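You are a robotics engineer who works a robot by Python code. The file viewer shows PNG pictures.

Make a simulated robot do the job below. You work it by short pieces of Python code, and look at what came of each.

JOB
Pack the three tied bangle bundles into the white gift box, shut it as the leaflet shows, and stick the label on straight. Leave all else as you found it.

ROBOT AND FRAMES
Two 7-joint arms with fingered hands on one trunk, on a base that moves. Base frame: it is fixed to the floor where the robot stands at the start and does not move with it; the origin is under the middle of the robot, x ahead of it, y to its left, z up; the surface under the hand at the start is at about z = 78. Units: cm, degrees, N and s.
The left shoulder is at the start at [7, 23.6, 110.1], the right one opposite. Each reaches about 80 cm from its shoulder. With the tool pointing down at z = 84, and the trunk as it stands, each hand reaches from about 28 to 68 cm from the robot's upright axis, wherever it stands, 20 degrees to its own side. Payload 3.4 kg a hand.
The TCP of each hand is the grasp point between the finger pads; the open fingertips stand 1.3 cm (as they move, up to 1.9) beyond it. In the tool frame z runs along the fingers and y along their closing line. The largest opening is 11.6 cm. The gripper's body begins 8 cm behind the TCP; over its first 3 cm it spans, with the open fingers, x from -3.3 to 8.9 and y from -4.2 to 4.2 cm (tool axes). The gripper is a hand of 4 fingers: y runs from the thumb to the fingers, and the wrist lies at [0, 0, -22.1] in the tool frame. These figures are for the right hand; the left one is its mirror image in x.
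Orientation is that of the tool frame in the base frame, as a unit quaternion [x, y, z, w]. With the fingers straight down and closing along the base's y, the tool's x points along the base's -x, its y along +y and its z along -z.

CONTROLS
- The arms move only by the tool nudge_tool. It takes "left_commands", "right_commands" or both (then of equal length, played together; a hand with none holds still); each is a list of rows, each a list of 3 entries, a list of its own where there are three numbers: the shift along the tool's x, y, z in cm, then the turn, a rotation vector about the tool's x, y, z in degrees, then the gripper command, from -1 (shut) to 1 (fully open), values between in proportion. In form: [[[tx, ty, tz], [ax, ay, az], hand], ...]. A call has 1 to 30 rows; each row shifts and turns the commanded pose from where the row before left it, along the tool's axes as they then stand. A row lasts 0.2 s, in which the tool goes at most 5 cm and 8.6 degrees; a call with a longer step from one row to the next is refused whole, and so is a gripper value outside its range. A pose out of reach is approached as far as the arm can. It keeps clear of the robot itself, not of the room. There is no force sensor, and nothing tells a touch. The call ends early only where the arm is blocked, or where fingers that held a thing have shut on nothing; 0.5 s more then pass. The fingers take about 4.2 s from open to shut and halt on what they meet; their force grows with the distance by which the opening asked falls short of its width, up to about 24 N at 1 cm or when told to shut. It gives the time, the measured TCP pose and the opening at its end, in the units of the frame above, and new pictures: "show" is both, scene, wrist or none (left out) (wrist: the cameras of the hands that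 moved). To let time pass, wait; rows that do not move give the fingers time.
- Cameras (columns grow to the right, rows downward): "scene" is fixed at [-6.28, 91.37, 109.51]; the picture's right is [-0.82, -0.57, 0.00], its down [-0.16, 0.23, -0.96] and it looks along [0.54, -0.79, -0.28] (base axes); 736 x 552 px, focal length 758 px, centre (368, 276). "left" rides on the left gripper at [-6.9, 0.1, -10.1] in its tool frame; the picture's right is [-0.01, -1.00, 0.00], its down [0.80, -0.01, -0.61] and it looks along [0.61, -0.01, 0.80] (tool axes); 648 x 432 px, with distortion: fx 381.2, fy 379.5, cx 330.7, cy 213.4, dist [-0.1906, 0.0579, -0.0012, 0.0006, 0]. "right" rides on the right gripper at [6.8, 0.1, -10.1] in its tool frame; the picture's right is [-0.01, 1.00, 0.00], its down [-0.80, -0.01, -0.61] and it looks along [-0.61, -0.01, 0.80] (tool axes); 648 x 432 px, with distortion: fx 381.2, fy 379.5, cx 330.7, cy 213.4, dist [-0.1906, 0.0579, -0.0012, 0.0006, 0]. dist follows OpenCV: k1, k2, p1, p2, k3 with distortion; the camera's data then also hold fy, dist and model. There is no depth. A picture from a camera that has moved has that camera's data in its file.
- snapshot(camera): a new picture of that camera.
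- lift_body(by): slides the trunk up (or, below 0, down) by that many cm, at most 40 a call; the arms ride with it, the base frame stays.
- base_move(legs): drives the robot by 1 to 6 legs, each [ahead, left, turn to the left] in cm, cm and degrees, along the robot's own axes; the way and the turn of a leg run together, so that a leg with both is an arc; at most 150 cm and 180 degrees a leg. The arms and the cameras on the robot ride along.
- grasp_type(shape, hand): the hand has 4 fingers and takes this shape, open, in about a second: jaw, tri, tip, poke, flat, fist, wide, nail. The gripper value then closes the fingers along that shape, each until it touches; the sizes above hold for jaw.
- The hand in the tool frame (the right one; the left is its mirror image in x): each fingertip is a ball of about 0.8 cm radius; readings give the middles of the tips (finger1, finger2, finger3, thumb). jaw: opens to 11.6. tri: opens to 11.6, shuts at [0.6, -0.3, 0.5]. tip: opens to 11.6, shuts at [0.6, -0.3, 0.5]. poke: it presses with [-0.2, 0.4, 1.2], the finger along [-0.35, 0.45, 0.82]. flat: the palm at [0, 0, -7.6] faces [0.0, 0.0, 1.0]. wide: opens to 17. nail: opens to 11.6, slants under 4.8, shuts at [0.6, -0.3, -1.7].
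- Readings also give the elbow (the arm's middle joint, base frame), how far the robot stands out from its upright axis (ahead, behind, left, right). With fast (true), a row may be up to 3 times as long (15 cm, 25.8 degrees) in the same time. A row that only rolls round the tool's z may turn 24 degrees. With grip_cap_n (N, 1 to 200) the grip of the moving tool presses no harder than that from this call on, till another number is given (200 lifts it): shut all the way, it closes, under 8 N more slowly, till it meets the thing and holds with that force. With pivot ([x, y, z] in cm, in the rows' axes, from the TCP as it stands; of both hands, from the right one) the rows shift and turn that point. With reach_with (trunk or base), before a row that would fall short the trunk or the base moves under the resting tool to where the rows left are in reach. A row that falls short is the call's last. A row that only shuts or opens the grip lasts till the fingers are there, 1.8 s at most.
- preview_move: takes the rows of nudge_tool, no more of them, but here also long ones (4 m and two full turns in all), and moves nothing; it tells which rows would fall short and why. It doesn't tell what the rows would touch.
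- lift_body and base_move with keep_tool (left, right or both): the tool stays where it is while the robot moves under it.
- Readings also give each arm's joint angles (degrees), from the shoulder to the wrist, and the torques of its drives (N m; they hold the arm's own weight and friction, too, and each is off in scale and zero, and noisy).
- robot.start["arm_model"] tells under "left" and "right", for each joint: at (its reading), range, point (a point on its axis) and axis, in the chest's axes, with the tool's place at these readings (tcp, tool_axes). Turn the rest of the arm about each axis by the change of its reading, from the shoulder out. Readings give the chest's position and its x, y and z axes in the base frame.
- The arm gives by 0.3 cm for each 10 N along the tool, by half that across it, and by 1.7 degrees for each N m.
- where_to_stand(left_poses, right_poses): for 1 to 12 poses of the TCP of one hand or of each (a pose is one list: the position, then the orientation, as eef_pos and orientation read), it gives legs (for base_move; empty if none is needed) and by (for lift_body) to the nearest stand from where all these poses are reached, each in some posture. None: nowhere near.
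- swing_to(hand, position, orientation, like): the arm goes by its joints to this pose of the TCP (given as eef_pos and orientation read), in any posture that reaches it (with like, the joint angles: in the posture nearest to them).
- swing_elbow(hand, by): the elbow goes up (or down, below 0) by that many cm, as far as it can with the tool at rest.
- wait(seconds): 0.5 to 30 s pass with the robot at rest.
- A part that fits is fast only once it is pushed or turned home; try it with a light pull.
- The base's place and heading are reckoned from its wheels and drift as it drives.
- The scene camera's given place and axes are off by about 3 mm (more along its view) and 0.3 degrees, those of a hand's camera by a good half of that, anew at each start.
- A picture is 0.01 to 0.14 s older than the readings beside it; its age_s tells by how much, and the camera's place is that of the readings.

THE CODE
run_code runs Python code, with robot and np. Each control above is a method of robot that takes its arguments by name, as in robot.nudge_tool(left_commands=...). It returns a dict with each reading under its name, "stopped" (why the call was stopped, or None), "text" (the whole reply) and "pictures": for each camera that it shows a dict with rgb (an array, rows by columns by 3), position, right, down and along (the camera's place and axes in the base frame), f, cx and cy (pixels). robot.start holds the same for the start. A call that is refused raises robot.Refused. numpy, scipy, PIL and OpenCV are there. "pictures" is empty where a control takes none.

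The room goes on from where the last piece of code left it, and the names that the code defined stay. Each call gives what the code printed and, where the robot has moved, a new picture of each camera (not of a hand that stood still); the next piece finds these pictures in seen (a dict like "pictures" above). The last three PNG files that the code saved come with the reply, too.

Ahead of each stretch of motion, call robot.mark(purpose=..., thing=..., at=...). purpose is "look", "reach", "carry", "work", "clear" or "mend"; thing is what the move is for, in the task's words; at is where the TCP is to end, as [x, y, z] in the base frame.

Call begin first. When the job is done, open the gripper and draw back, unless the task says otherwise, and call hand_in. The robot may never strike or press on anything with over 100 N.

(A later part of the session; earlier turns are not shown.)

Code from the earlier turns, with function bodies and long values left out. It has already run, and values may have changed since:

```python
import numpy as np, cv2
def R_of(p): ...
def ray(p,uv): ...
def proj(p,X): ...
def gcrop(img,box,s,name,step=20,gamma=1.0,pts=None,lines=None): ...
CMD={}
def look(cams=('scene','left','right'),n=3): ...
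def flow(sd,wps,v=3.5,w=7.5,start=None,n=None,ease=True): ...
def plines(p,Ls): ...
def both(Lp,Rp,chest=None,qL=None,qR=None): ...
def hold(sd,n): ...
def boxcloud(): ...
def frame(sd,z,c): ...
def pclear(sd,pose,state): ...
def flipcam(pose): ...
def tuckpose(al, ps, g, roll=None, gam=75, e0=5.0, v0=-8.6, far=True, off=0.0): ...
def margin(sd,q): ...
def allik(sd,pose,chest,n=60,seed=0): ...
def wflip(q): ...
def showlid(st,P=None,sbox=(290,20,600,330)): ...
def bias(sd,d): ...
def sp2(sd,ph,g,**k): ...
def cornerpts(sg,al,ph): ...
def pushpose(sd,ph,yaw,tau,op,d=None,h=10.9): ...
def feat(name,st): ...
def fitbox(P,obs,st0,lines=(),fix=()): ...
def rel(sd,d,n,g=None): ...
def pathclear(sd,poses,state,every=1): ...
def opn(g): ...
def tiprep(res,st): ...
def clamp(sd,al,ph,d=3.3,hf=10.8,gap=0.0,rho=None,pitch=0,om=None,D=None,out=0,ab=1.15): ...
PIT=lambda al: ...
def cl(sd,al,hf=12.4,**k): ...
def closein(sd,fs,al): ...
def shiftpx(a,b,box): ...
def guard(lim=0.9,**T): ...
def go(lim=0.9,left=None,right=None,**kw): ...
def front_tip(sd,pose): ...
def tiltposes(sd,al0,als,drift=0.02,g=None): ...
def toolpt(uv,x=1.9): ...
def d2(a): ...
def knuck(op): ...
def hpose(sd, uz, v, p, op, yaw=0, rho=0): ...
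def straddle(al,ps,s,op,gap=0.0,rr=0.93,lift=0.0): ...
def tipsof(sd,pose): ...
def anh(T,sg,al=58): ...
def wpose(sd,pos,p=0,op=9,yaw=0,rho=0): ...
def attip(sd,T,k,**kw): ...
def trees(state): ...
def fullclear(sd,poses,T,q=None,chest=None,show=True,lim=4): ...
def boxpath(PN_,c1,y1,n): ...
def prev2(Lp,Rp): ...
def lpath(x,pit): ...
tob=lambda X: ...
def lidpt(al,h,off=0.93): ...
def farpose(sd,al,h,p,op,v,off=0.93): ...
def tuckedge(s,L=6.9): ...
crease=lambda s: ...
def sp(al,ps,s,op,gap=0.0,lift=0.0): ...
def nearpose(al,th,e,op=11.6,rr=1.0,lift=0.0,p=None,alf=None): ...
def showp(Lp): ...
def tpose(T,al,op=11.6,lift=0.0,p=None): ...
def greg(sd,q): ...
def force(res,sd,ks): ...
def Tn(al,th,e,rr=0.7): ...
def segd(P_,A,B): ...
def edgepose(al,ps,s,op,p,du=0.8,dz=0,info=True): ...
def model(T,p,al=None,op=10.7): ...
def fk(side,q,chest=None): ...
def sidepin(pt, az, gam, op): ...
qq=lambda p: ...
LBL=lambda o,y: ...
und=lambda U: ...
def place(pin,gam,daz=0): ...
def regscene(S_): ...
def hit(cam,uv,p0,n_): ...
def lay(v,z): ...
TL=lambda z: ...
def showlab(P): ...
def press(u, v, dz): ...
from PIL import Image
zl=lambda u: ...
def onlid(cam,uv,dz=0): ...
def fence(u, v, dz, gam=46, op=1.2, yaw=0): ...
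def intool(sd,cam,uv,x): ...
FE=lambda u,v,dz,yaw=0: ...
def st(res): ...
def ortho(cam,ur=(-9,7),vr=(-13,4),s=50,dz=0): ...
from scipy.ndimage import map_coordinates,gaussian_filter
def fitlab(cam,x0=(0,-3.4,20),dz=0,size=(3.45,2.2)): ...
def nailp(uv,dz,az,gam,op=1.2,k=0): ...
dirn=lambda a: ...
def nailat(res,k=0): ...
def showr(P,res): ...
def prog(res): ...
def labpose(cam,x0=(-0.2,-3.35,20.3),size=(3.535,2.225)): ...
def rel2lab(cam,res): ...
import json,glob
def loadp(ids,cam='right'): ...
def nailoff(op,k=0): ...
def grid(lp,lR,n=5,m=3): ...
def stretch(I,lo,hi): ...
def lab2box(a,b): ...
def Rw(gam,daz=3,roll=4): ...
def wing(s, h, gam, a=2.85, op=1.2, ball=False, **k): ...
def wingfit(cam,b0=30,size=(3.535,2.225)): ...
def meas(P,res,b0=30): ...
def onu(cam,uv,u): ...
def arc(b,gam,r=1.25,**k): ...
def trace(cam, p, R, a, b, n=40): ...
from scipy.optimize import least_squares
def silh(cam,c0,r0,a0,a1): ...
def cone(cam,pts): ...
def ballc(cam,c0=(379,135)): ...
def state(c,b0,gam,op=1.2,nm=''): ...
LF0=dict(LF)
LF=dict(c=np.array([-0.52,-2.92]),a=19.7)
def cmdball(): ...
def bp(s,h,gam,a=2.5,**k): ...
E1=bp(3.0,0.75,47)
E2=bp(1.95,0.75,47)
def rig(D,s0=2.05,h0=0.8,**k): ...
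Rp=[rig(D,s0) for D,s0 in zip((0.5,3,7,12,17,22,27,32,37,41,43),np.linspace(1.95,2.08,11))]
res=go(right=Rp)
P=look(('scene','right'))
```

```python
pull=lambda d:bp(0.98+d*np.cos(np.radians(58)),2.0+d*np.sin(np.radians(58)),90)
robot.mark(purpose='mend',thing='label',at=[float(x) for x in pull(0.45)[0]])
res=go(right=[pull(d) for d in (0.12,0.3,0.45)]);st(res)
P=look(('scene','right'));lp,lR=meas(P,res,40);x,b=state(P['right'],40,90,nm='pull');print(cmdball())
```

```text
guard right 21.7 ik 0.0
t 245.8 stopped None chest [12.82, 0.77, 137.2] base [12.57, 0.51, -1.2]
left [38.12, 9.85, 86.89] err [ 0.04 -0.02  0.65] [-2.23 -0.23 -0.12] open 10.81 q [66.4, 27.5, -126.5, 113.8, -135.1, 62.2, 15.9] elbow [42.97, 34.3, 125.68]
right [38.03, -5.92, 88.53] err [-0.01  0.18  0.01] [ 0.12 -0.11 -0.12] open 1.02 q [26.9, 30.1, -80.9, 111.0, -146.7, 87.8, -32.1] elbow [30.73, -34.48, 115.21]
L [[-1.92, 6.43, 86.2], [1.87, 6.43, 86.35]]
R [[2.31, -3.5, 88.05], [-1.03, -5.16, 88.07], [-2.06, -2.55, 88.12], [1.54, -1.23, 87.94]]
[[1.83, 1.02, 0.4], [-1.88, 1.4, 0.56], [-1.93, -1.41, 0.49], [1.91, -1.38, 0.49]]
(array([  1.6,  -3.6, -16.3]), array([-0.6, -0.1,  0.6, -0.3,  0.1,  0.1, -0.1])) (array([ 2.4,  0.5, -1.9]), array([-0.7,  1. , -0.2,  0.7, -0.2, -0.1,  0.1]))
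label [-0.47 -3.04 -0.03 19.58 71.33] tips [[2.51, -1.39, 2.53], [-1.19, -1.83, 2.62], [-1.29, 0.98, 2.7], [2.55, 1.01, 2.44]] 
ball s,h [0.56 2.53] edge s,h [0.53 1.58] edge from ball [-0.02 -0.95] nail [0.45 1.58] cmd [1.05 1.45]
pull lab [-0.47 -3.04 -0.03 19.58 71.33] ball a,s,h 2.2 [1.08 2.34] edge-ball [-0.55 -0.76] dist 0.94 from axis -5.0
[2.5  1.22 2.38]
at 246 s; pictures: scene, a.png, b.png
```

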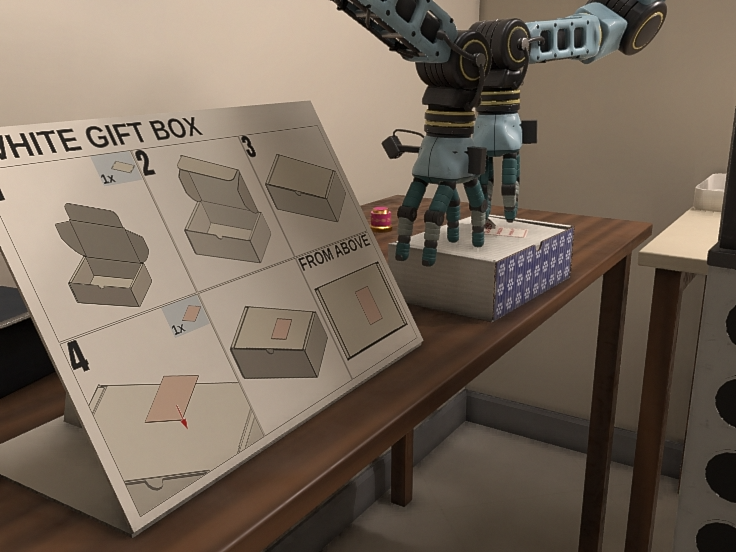

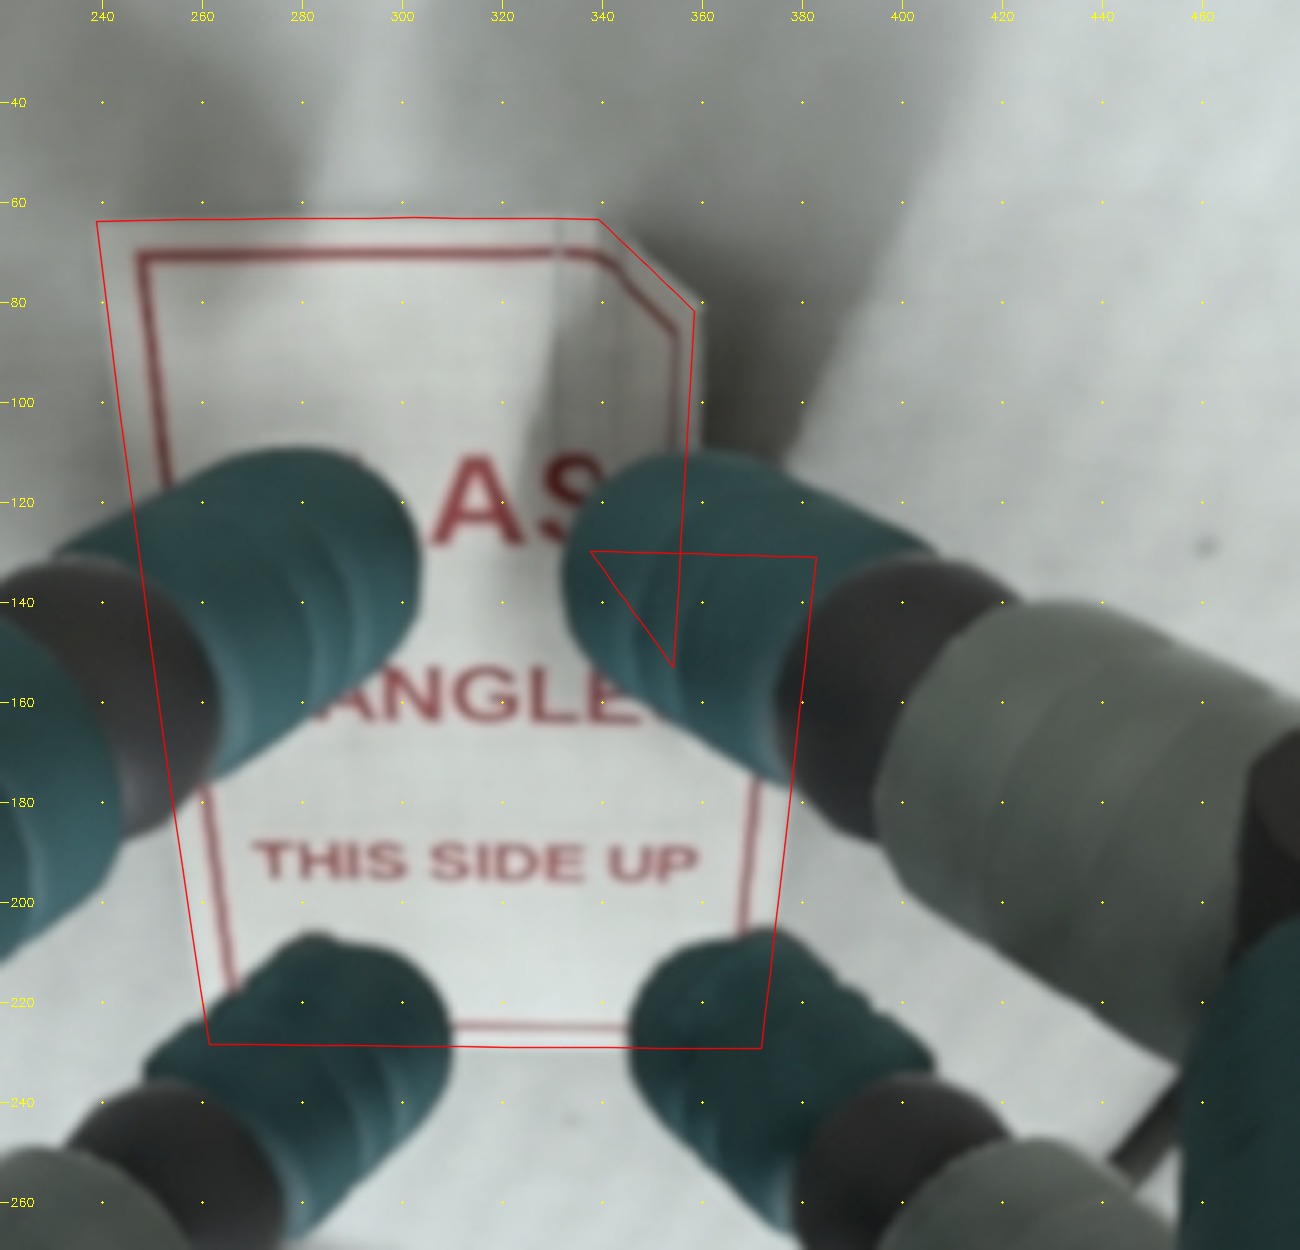

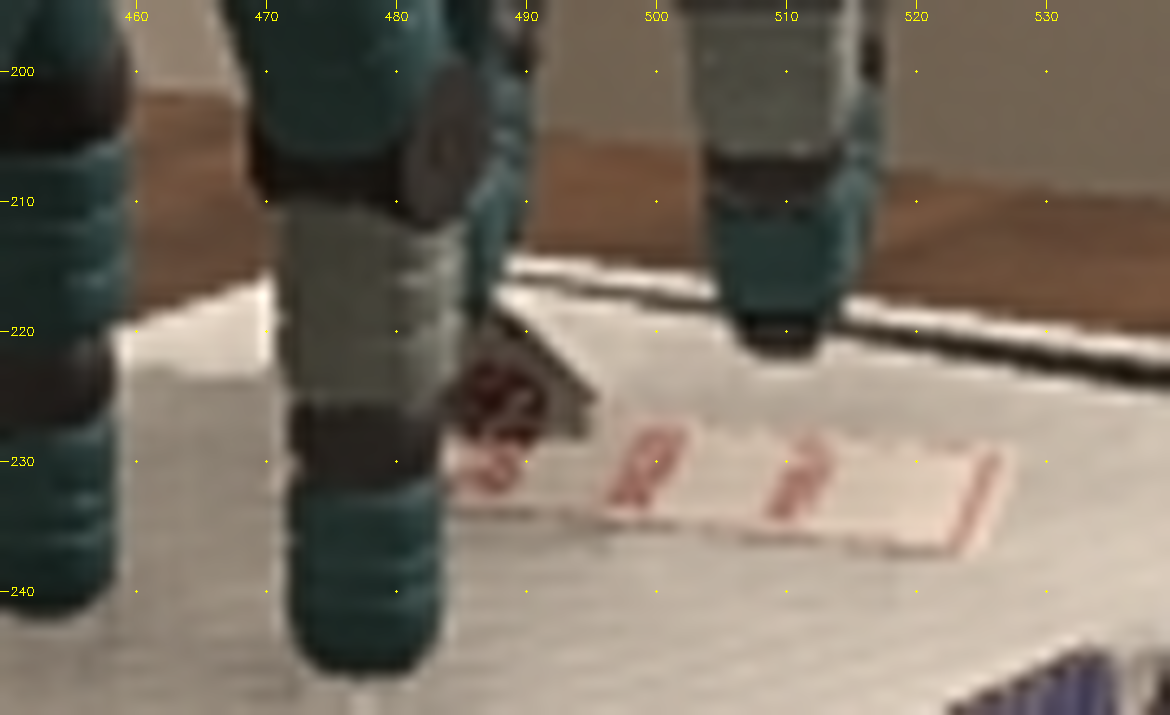

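```python
def ballc(cam,c0=(379,135)):
    best=None
    for dx in (-36,-30,-24,-18,-12,-6,0,6,12,24):
        pts=silh(cam,(c0[0]+dx,c0[1]),26,90,230);pts=pts[np.isfinite(pts).all(1)]
        if len(pts)<30: continue
        D=np.array([ray(cam,q)[1] for q in pts])@R_of(cam)
        def r(x):
            n=np.r_[x,1];n/=np.linalg.norm(n);return (np.arccos(D@n)-np.arcsin(0.78/11.75))*381
        n0=ray(cam,(c0[0]+dx,c0[1]))[1]@R_of(cam);s=least_squares(r,n0[:2]/n0[2],loss='cauchy',f_scale=0.4)
        if best is None or s.cost<best.cost:best=s
    n=np.r_[best.x,1];n/=np.linalg.norm(n);return cam['position']+R_of(cam)@n*np.hypot(11.68,11.75*n[0])
x,b=state(P['right'],70,90,nm='pull')
print(res['text'])
Image.fromarray(P['right']['rgb']).resize((1296,864),Image.BICUBIC).save('a.png')
```

```text
pull lab [-0.47 -3.04 -0.03 19.58 71.33] ball a,s,h 2.33 [0.53 2.26] edge-ball [ 0.   -0.68] dist 0.68 from axis 31.0
time_s: 245.8
left_eef_pos: [38.12, 9.85, 86.89]
left_orientation: [0.011, 1.0, 0.011, 0.013]
left_opening: 10.81
left_shape: jaw
left_fingertips: [[-1.89, 6.23, 0.57], [2.01, 6.2, 0.55], [1.95, -6.17, 0.5], [-1.85, -6.17, 0.45]]
left_joint angles: [66.4, 27.5, -126.5, 113.8, -135.1, 62.2, 15.9]
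left_joint torques: [7.97, 0.7, 0.33, -0.13, -0.33, 0.15, 0.22]
left_elbow: [42.97, 34.3, 125.68]
right_eef_pos: [38.03, -5.92, 88.53]
right_orientation: [0.985, 0.168, -0.023, 0.007]
right_opening: 1.02
right_shape: jaw
right_fingertips: [[1.83, 1.02, 0.4], [-1.88, 1.4, 0.56], [-1.93, -1.41, 0.49], [1.91, -1.38, 0.49]]
right_joint angles: [26.9, 30.1, -80.9, 111.0, -146.7, 87.8, -32.1]
right_joint torques: [8.09, -0.64, 3.46, 2.98, -0.28, -0.15, -0.15]
right_elbow: [30.73, -34.48, 115.21]
right joints allow a turn about the tool's z of: [220.0, -180.0]
trunk travel left (down, up): [-87.9, 6.1]
robot x, y, heading: [12.57, 0.51, -1.2]
stands out: [36.7, 26.3, 41.4, 40.9]
chest position: [12.82, 0.77, 137.2]
chest axes: [[0.9998, -0.0176, -0.0004], [0.0176, 0.9998, -0.0006], [0.0004, 0.0006, 1.0]]
at 246 s; pictures: a.png
```

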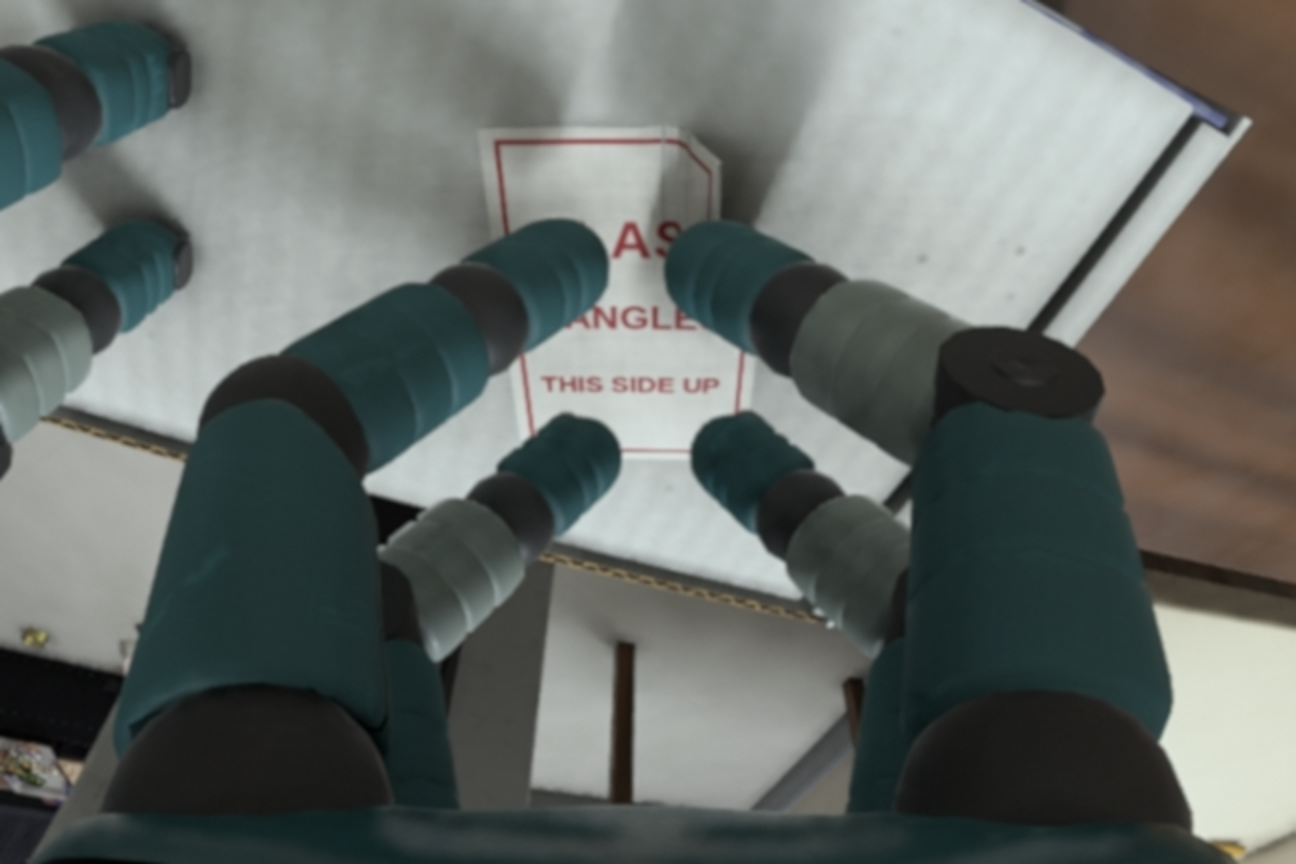

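```python
Rp=[bp(*q) for q in ((1.0,2.39,89.5),(0.7,2.41,88),(0.42,2.43,85),(0.22,2.43,81),(0.14,2.41,77),(0.13,2.37,73),(0.14,2.32,69),(0.17,2.26,65),(0.2,2.2,62))]
robot.mark(purpose='mend',thing='label',at=[float(x) for x in Rp[-1][0]])
res=go(right=Rp);st(res)
P=look(('scene','right'));lp,lR=meas(P,res,100);x,b=state(P['right'],100,62,nm='over');print(cmdball())
```

```text
guard right 21.3 ik 0.0
t 248.2 stopped None chest [12.85, 0.72, 137.21] base [12.57, 0.5, -1.2]
left [38.12, 9.81, 86.88] err [ 0.04 -0.06  0.64] [-2.23 -0.22 -0.23] open 10.69 q [66.4, 27.5, -126.6, 113.8, -135.2, 62.2, 15.9] elbow [42.97, 34.3, 125.68]
right [37.77, -5.49, 88.87] err [-0.11  0.   -0.06] [-0.09  0.04  0.11] open 1.09 q [22.0, 43.6, -71.4, 110.5, -120.6, 61.3, -53.8] elbow [27.98, -39.96, 117.66]
L [[-1.93, 6.4, 86.19], [1.86, 6.38, 86.34]]
R [[2.1, -3.07, 87.66], [-1.47, -4.36, 87.82], [-2.32, -2.05, 89.19], [1.27, -0.72, 88.97]]
[[1.92, 1.44, 0.51], [-1.88, 1.4, 0.56], [-1.93, -1.41, 0.49], [1.91, -1.38, 0.49]]
(array([  1.8,  -4. , -18.2]), array([-0.7,  0.4,  0.2,  0.1, -0.1,  0.1, -0.1])) (array([ 1.1,  0.5, -3.5]), array([-0.1,  0.9, -0.4,  0.6, -0.1, -0.1,  0.1]))
label [-0.52 -2.86  0.04 19.57  6.69] tips [[2.44, -1.09, 2.07], [-1.35, -1.11, 2.31], [-1.36, 1.34, 3.69], [2.47, 1.4, 3.41]] 
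ball s,h [0.25 2.07] edge s,h [1.66 0.19] edge from ball [ 1.4  -1.87] nail [-0.24  1.24] cmd [-0.23  1.34]
over lab [-0.52 -2.86  0.04 19.57  6.69] ball a,s,h 2.33 [0.06 2.11] edge-ball [ 1.6  -1.91] dist 2.49 from axis 99.0
[2.5 0.2 2.2]
at 248 s; pictures: scene, right, a.png, b.png
```

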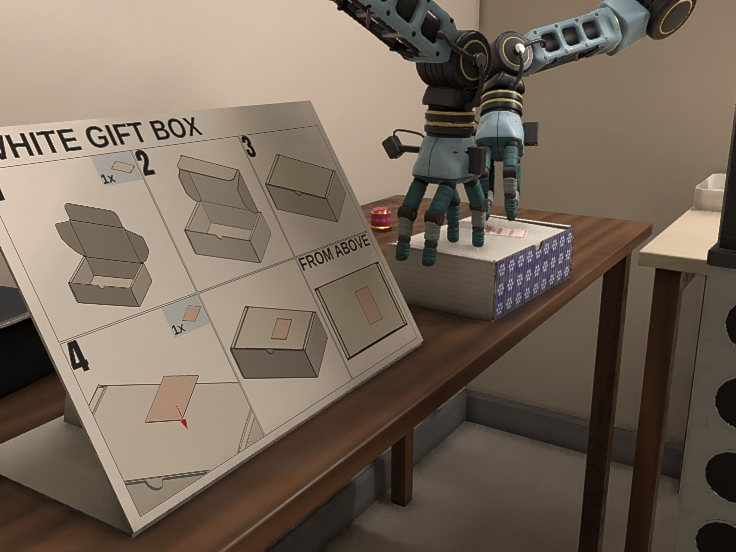

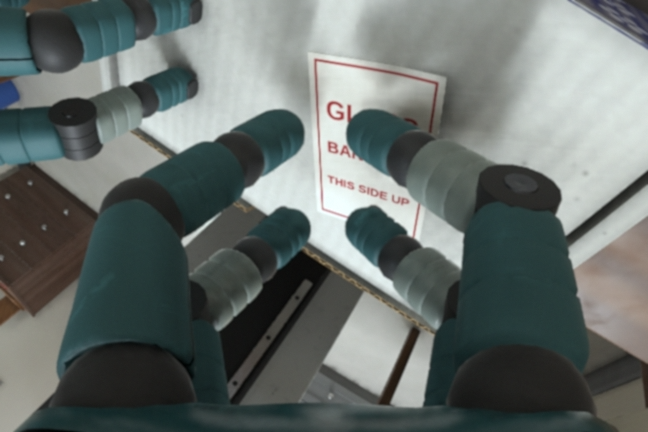

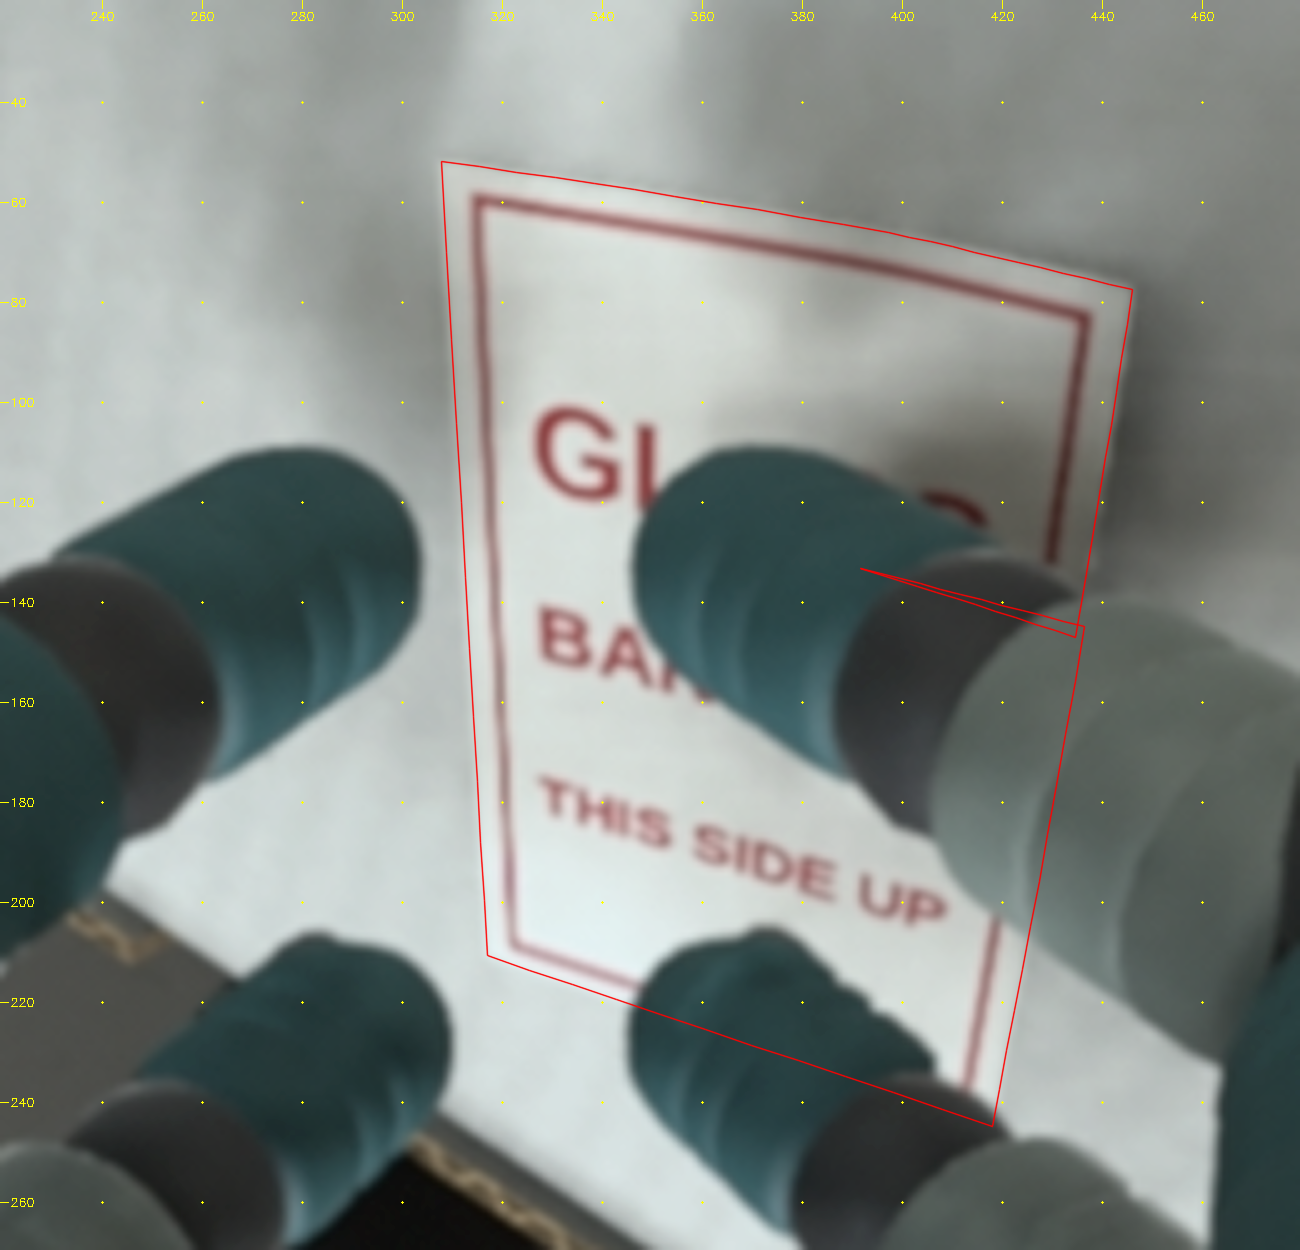

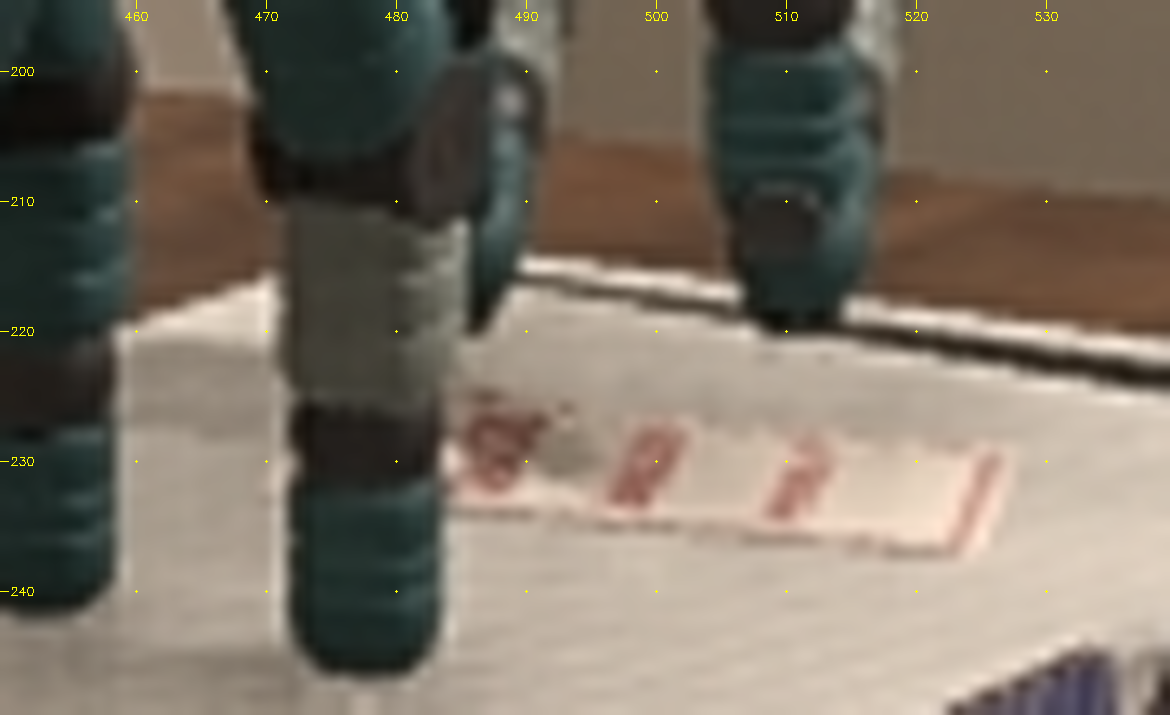

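```python
fs=sorted(glob.glob('pics/*_right.json'),key=lambda s:int(s.split('/')[1].split('_')[0]));grp={}
for f in fs:
    i=int(f.split('/')[1].split('_')[0])
    if i>=754: grp.setdefault(tuple(json.load(open(f))['position']),[]).append(i)
print(list(grp.values()))
def ortho2(cam,p,R,ar=(-7,6),br=(-10,6),s=50):
    us=np.arange(ar[1],ar[0],-1/s);vs=np.arange(br[1],br[0],-1/s);U,V=np.meshgrid(us,vs,indexing='ij')
    uv=proj(cam,p+np.stack([U,V,U*0-0.03],-1).reshape(-1,3)@R.T).reshape(U.shape+(2,)).astype(np.float32)
    return cv2.remap(cam['rgb'],uv[...,0],uv[...,1],cv2.INTER_CUBIC),us,vs
def speck(O,us,vs,q):
    g=O.astype(float).mean(2);d=gaussian_filter(g,9)-gaussian_filter(g,3);i=int((us[0]-q[0])*50);j=int((vs[0]-q[1])*50);W=d[i-15:i+16,j-15:j+16];w=np.clip(W-0.6*W.max(),0,None)
    I,J=np.mgrid[-15:16,-15:16];return round(us[0]-(i+(w*I).sum()/w.sum())/50,2),round(vs[0]-(j+(w*J).sum()/w.sum())/50,2),round(W.max(),1)
a0=np.radians(20.9);SP=[(np.array(q)-[-0.12,-3.31])@np.array([[np.cos(a0),-np.sin(a0)],[np.sin(a0),np.cos(a0)]]) for q in ((4.06,-9.57),(3.18,-7.88),(-4.24,-5.8),(-3.82,0.42))]
ims=[]
for ids in grp.values():
    LF=dict(c=np.array([-0.2,-3.35]),a=20.5) if ids[0]<822 else dict(c=np.array([-0.52,-2.92]),a=19.7)
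    c=loadp(ids[:3]);b0={825:10,850:27,868:46}.get(ids[0],5)
    if 888<ids[0]<905:b0=58
    x,p,R,L=wingfit(c,b0);O,us,vs=ortho2(c,p,R);ims.append(O);print(ids[0],x.round(2),[speck(O,us,vs,q) for q in SP])
LF=dict(c=np.array([-0.52,-2.92]),a=19.7)
Image.fromarray(np.hstack([ims[0],ims[-3]])).save('a.png')
```

```text
[[754, 755, 756, 757], [765, 766, 767, 768], [776, 777, 778, 779], [784, 785, 786, 787, 793], [801, 802, 803, 804], [809, 810, 811, 812], [817, 818, 819, 820], [825, 826, 827, 828], [833, 834, 835, 836], [842, 843, 844, 845], [850, 851, 852, 853], [858, 859, 860, 861, 863], [868, 869, 870, 871], [877, 878, 879, 880], [886, 887, 888, 889], [894, 895, 896, 897], [902, 903, 904, 905], [910, 911, 912, 913]]
754 [-0.12 -3.31 -0.01 20.87  1.39] [(np.float64(1.68), np.float64(-7.34), np.float64(14.0)), (np.float64(1.44), np.float64(-5.43), np.float64(11.5)), (np.float64(-4.77), np.float64(-0.84), np.float64(6.8)), (np.float64(-2.14), np.float64(4.85), np.float64(9.9))]
765 [-0.1  -3.65  0.02 20.99  0.93] [(np.float64(1.69), np.float64(-7.34), np.float64(14.4)), (np.float64(1.43), np.float64(-5.45), np.float64(15.4)), (np.float64(-4.77), np.float64(-0.83), np.float64(7.3)), (np.float64(-1.9), np.float64(4.94), np.float64(31.9))]
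776 [-0.11 -3.52 -0.01 20.86  1.64] [(np.float64(1.68), np.float64(-7.34), np.float64(13.8)), (np.float64(1.42), np.float64(-5.45), np.float64(14.8)), (np.float64(-4.78), np.float64(-0.84), np.float64(6.1)), (np.float64(-2.11), np.float64(4.89), np.float64(37.2))]
784 [-0.2  -3.32 -0.02 20.19  1.69] [(np.float64(1.69), np.float64(-7.34), np.float64(13.2)), (np.float64(1.43), np.float64(-5.44), np.float64(14.4)), (np.float64(-4.74), np.float64(-0.92), np.float64(29.8)), (np.float64(-1.84), np.float64(5.08), np.float64(28.2))]
801 [-0.16 -3.36  0.04 20.39  1.49] [(np.float64(1.65), np.float64(-7.3), np.float64(17.9)), (np.float64(1.59), np.float64(-5.45), np.float64(15.9)), (np.float64(-4.7), np.float64(-0.69), np.float64(32.7)), (np.float64(-1.87), np.float64(5.02), np.float64(1.0))]
809 [-0.31 -3.36  0.03 20.3   2.46] [(np.float64(1.42), np.float64(-7.03), np.float64(10.9)), (np.float64(1.56), np.float64(-5.45), np.float64(16.5)), (np.float64(-4.77), np.float64(-0.84), np.float64(5.0)), (np.float64(-2.06), np.float64(4.8), np.float64(0.4))]
817 [-0.27 -3.36  0.04 20.54  2.59] [(np.float64(1.43), np.float64(-7.03), np.float64(5.0)), (np.float64(1.47), np.float64(-5.36), np.float64(20.9)), (np.float64(-4.76), np.float64(-0.84), np.float64(5.1)), (np.float64(-1.97), np.float64(4.72), np.float64(0.4))]
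825 [-0.55 -3.03  0.05 19.93 59.33] [(np.float64(1.59), np.float64(-7.27), np.float64(1.2)), (np.float64(1.37), np.float64(-5.4), np.float64(12.6)), (np.float64(-4.77), np.float64(-0.84), np.float64(4.6)), (np.float64(-2.27), np.float64(4.61), np.float64(2.3))]
833 [-0.52 -2.8   0.07 19.85  7.71] [(np.float64(1.4), np.float64(-7.58), np.float64(1.3)), (np.float64(1.52), np.float64(-5.26), np.float64(1.1)), (np.float64(-4.78), np.float64(-0.83), np.float64(4.9)), (np.float64(-2.24), np.float64(4.55), np.float64(1.6))]
842 [-0.55 -2.98  0.05 19.74  4.93] [(np.float64(1.5), np.float64(-7.38), np.float64(5.1)), (np.float64(1.23), np.float64(-5.54), np.float64(4.8)), (np.float64(-4.76), np.float64(-0.85), np.float64(5.4)), (np.float64(-2.32), np.float64(4.65), np.float64(0.7))]
850 [-0.67 -2.92  0.08 19.97 26.82] [(np.float64(1.54), np.float64(-7.26), np.float64(5.2)), (np.float64(1.27), np.float64(-5.21), np.float64(2.8)), (np.float64(-5.0), np.float64(-0.63), np.float64(19.2)), (np.float64(-2.31), np.float64(4.68), np.float64(31.0))]
858 [-0.57 -2.87  0.05 19.61  6.6 ] [(np.float64(1.8), np.float64(-7.11), np.float64(34.5)), (np.float64(1.59), np.float64(-5.53), np.float64(4.1)), (np.float64(-4.9), np.float64(-1.09), np.float64(9.8)), (np.float64(-1.92), np.float64(4.96), np.float64(30.5))]
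868 [-0.47 -3.04  0.05 19.59 45.88] [(np.float64(1.67), np.float64(-7.35), np.float64(13.3)), (np.float64(1.2), np.float64(-5.22), np.float64(14.8)), (np.float64(-4.77), np.float64(-0.81), np.float64(6.8)), (np.float64(-2.01), np.float64(4.99), np.float64(1.3))]
877 [-0.42 -2.89  0.12 19.83  6.16] [(np.float64(1.49), np.float64(-7.11), np.float64(21.4)), (np.float64(1.49), np.float64(-5.56), np.float64(5.0)), (np.float64(-4.79), np.float64(-0.78), np.float64(9.8)), (np.float64(-2.15), np.float64(4.83), np.float64(6.8))]
886 [-0.5  -2.89  0.05 19.82  4.84] [(np.float64(1.53), np.float64(-7.31), np.float64(4.8)), (np.float64(1.22), np.float64(-5.6), np.float64(3.8)), (np.float64(-4.75), np.float64(-0.86), np.float64(4.5)), (np.float64(-2.28), np.float64(4.64), np.float64(5.1))]
894 [-0.45 -2.97 -0.01 19.52 49.2 ] [(np.float64(1.69), np.float64(-7.33), np.float64(12.7)), (np.float64(1.42), np.float64(-5.44), np.float64(12.8)), (np.float64(-4.77), np.float64(-0.8), np.float64(5.5)), (np.float64(-2.12), np.float64(4.84), np.float64(5.2))]
902 [-0.47 -3.04 -0.03 19.57 71.34] [(np.float64(1.68), np.float64(-7.33), np.float64(12.3)), (np.float64(1.42), np.float64(-5.43), np.float64(13.8)), (np.float64(-4.77), np.float64(-0.8), np.float64(6.3)), (np.float64(-2.25), np.float64(4.88), np.float64(5.5))]
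910 [-0.52 -2.86  0.04 19.57  6.68] [(np.float64(1.68), np.float64(-7.36), np.float64(13.0)), (np.float64(1.19), np.float64(-5.47), np.float64(31.9)), (np.float64(-4.98), np.float64(-0.92), np.float64(6.9)), (np.float64(-2.03), np.float64(4.9), np.float64(29.8))]
at 248 s; pictures: a.png
```

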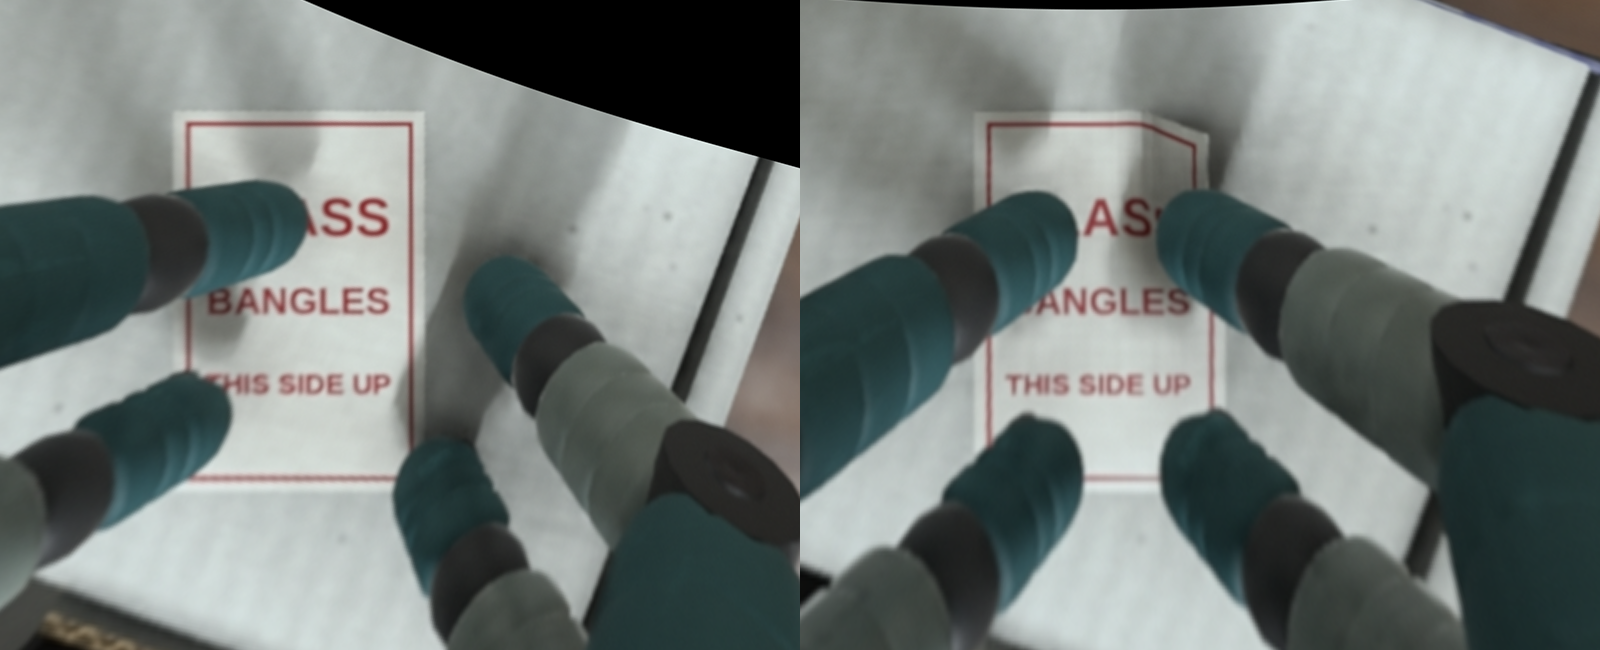

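```python
E1=bp(3.0,0.75,47);E2=bp(1.95,0.75,47)
Rp=flow('right',[bp(2.0,1.8,52),bp(3.1,1.2,47)],v=0.8)+[bp(3.1,0.9,47),E1]+flow('right',[E2],n=4,start=E1)
Rp+=[rig(D,s0) for D,s0 in zip((0.5,3,7,12,17,22,27,32,36),np.linspace(1.95,2.15,9))]
Rp+=[bp(*q) for q in ((1.2,2.12,85),(1.15,2.26,85),(1.05,2.32,85))]
robot.mark(purpose='mend',thing='label',at=[float(x) for x in Rp[-1][0]])
res=go(right=Rp);st(res)
def chk(gam,b0=60):
    global P,x,b
    P=look(('scene','right'));x,b=state(P['right'],b0,gam,nm='now');print('cmd',cmdball(),'f1',res['right_fingertips'][0],force(res,'right',[0])[0])
    _,p,R,L=wingfit(P['right'],x[4])
    gcrop(P['right']['rgb'],(220,20,480,270),5,'a.png',step=20,gamma=0.9,lines=plines(P['right'],[L]))
    gcrop(P['scene']['rgb'],(450,195,540,250),13,'b.png',step=10)
chk(85)
```

```text
guard right 20.2 ik 0.0
t 253.6 stopped None chest [12.8, 0.72, 137.2] base [12.57, 0.5, -1.2]
left [38.13, 9.8, 86.86] err [ 0.05 -0.07  0.62] [-2.23 -0.23 -0.12] open 10.64 q [66.4, 27.4, -126.5, 113.8, -135.3, 62.3, 16.0] elbow [42.97, 34.3, 125.68]
right [37.93, -5.94, 88.53] err [-0.08  0.04 -0.05] [-0.06 -0.41 -0.11] open 1.05 q [26.7, 33.1, -79.8, 112.3, -143.3, 82.8, -33.9] elbow [30.71, -35.92, 115.85]
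L [[-1.86, 6.38, 86.26], [1.95, 6.34, 86.3]]
R [[2.29, -3.47, 88.08], [-1.15, -5.14, 87.95], [-2.17, -2.53, 88.23], [1.44, -1.21, 88.06]]
[[1.92, 1.03, 0.29], [-1.88, 1.4, 0.56], [-1.93, -1.41, 0.49], [1.91, -1.38, 0.49]]
(array([  1.4,  -2.7, -15.8]), array([-0. ,  0.5,  0.1, -0.1,  0. , -0. , -0.1])) (array([ 1.6,  0.6, -3.5]), array([-0.7,  1.4,  0. ,  0.6, -0.1, -0.1,  0. ]))
code163:5: RuntimeWarning: invalid value encountered in scalar divide
  s=np.arange(r0-8,r0+8,0.1);v=map_coordinates(I,[c0[1]-s*np.sin(a),c0[0]+s*np.cos(a)],order=3);g=np.gradient(v);k=g.argmax();w=np.clip(g-0.5*g[k],0,None);sk=w@s/w.sum()
now lab [-0.57 -3.04  0.03 19.59 75.52] ball a,s,h 2.28 [0.48 2.3 ] edge-ball [-0.06 -0.69] dist 0.69 from axis 31.0
cmd [2.5  1.05 2.32] f1 [1.92, 1.03, 0.29] [ 1.8  0.8 -3.7]
at 254 s; pictures: scene, right, a.png, b.png
```

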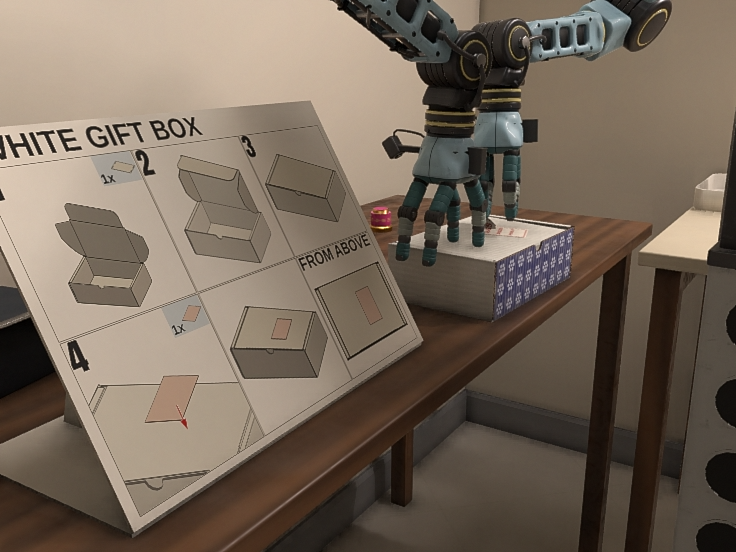

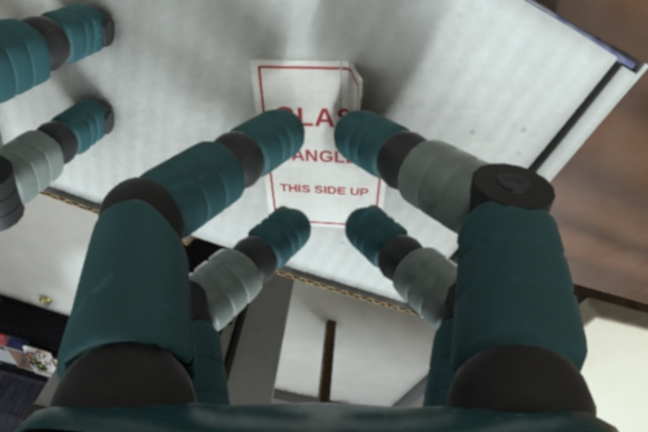

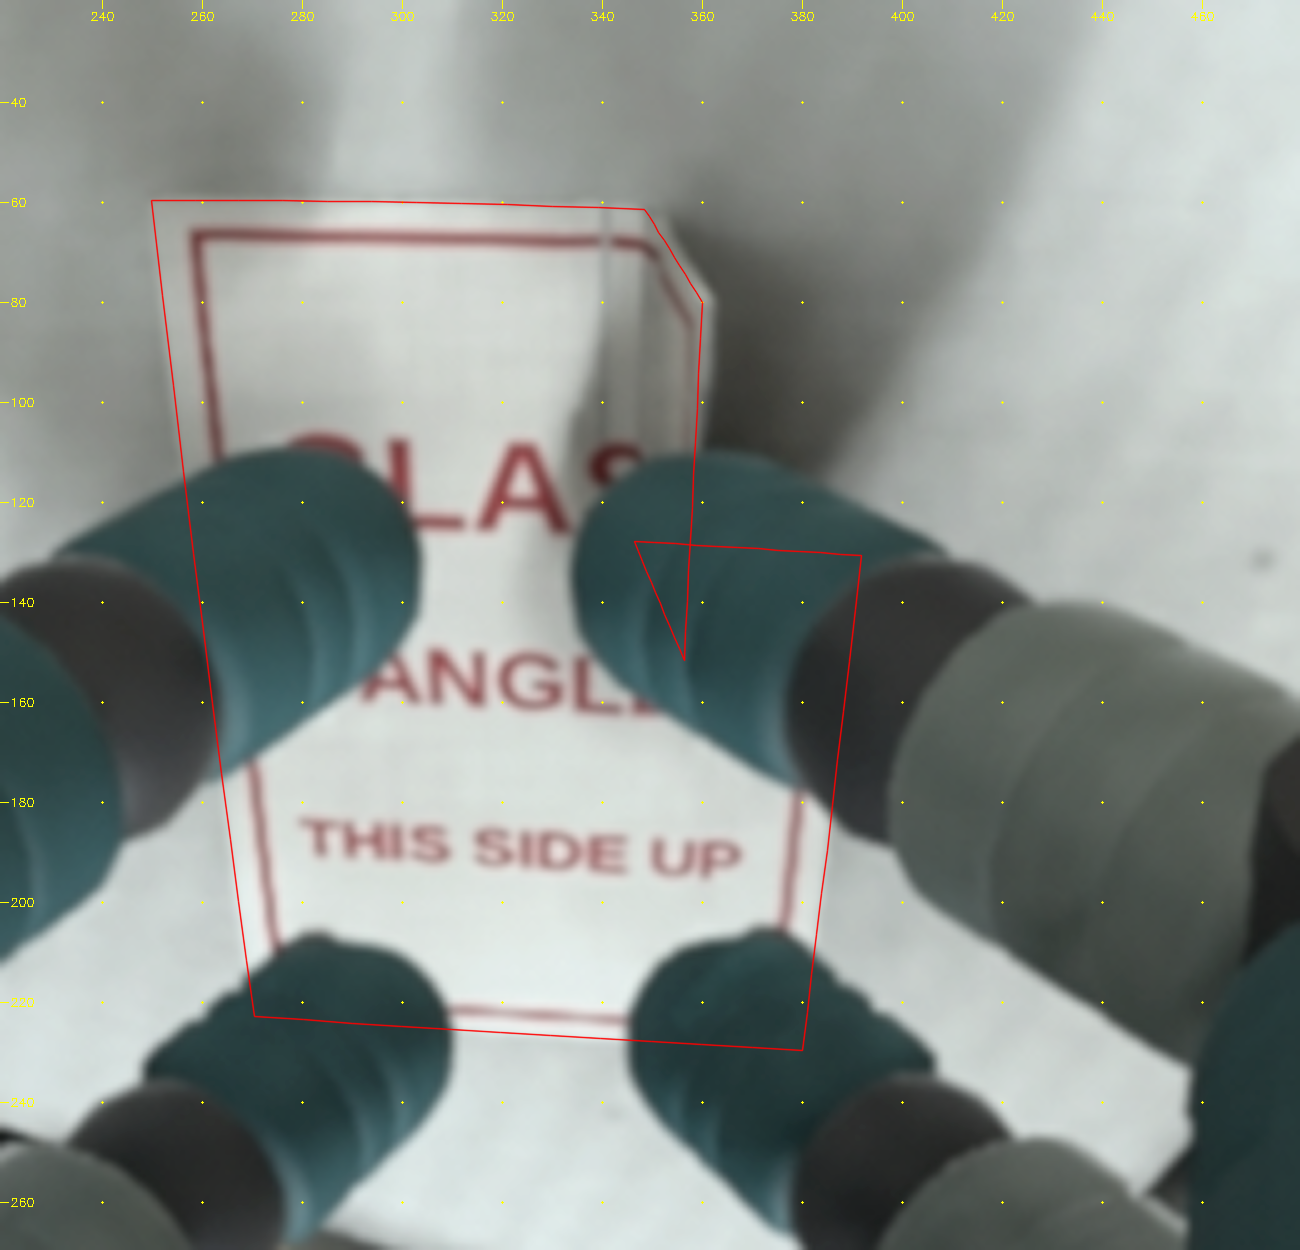

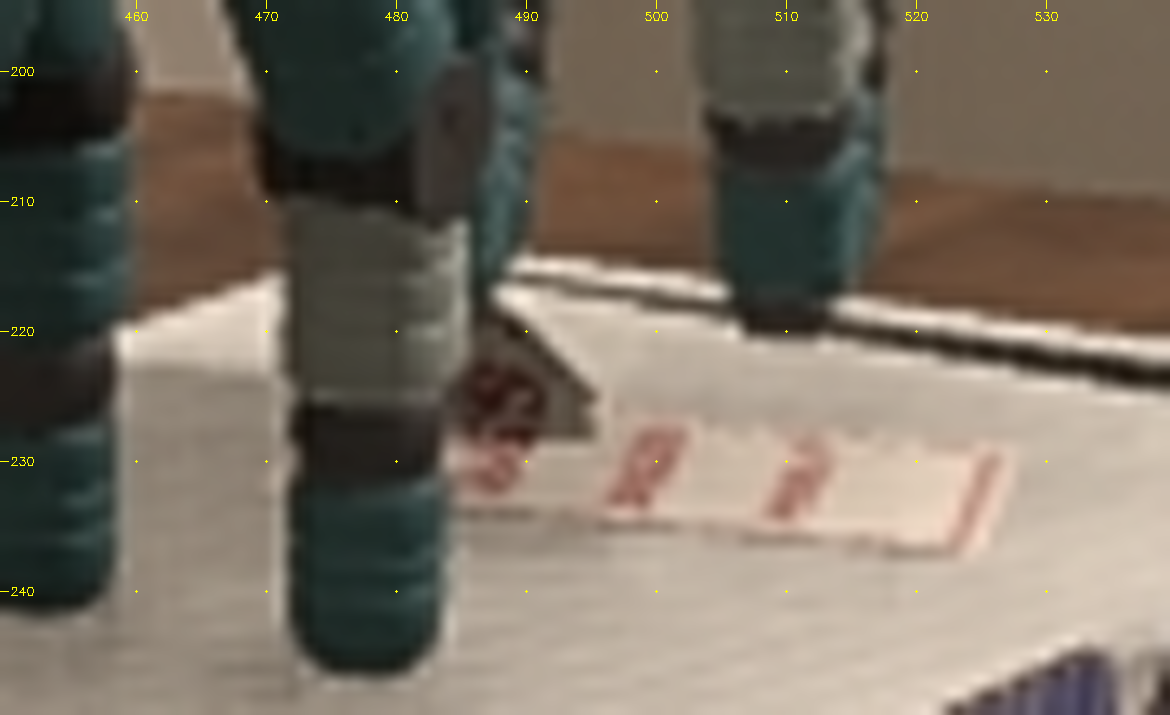

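```python
import warnings;warnings.filterwarnings('ignore')
Rp=[bp(*q) for q in ((1.12,2.2,83),(1.22,2.02,78),(1.28,1.88,72),(1.3,1.8,66),(1.32,1.77,60),(1.32,1.76,55),(1.31,1.76,50),(1.28,1.76,46),(1.24,1.73,42),(1.22,1.62,39),(1.24,1.48,38))]
print(prev2(hold('left',len(Rp)),Rp))
robot.mark(purpose='mend',thing='label',at=[float(x) for x in Rp[-1][0]])
res=go(right=Rp);st(res);chk(38,75)
```

```text
every row is in reach
True
guard right 20.2 ik 0.0
t 256.5 stopped None chest [12.83, 0.73, 137.21] base [12.57, 0.51, -1.2]
left [38.12, 9.86, 86.85] err [ 0.04 -0.01  0.61] [-2.   -0.46 -0.01] open 10.65 q [66.3, 27.4, -126.6, 113.8, -135.4, 62.4, 16.2] elbow [42.97, 34.3, 125.68]
right [38.46, -6.83, 88.47] err [ 0.06  0.15 -0.06] [ 0.09 -0.41 -0.13] open 0.99 q [16.1, 46.6, -64.0, 95.0, -81.4, 53.5, -93.7] elbow [26.2, -41.45, 117.75]
L [[-1.86, 6.44, 86.22], [1.95, 6.41, 86.27]]
R [[2.58, -3.72, 87.51], [-0.96, -5.17, 87.11], [-1.51, -3.56, 89.35], [2.09, -2.24, 89.16]]
[[1.92, 0.89, 0.3], [-1.88, 1.4, 0.56], [-1.93, -1.41, 0.49], [1.91, -1.38, 0.49]]
(array([  1.9,  -4.4, -16.7]), array([-0.3,  0.3,  0.2, -0. , -0. ,  0. , -0.1])) (array([ 0.6,  0.9, -4. ]), array([-0.7,  1.5, -0.3,  0.6,  0.1, -0.2,  0.1]))
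now lab [ -0.56  -2.75   0.06  20.37 179.21] ball a,s,h 2.4 [0.77 1.94] edge-ball [-2.44 -1.91] dist 3.1 from axis 31.0
cmd [2.5  1.24 1.48] f1 [1.92, 0.89, 0.3] [ 0.8  1.2 -4.2]
at 256 s; pictures: scene, right, a.png, b.png
```

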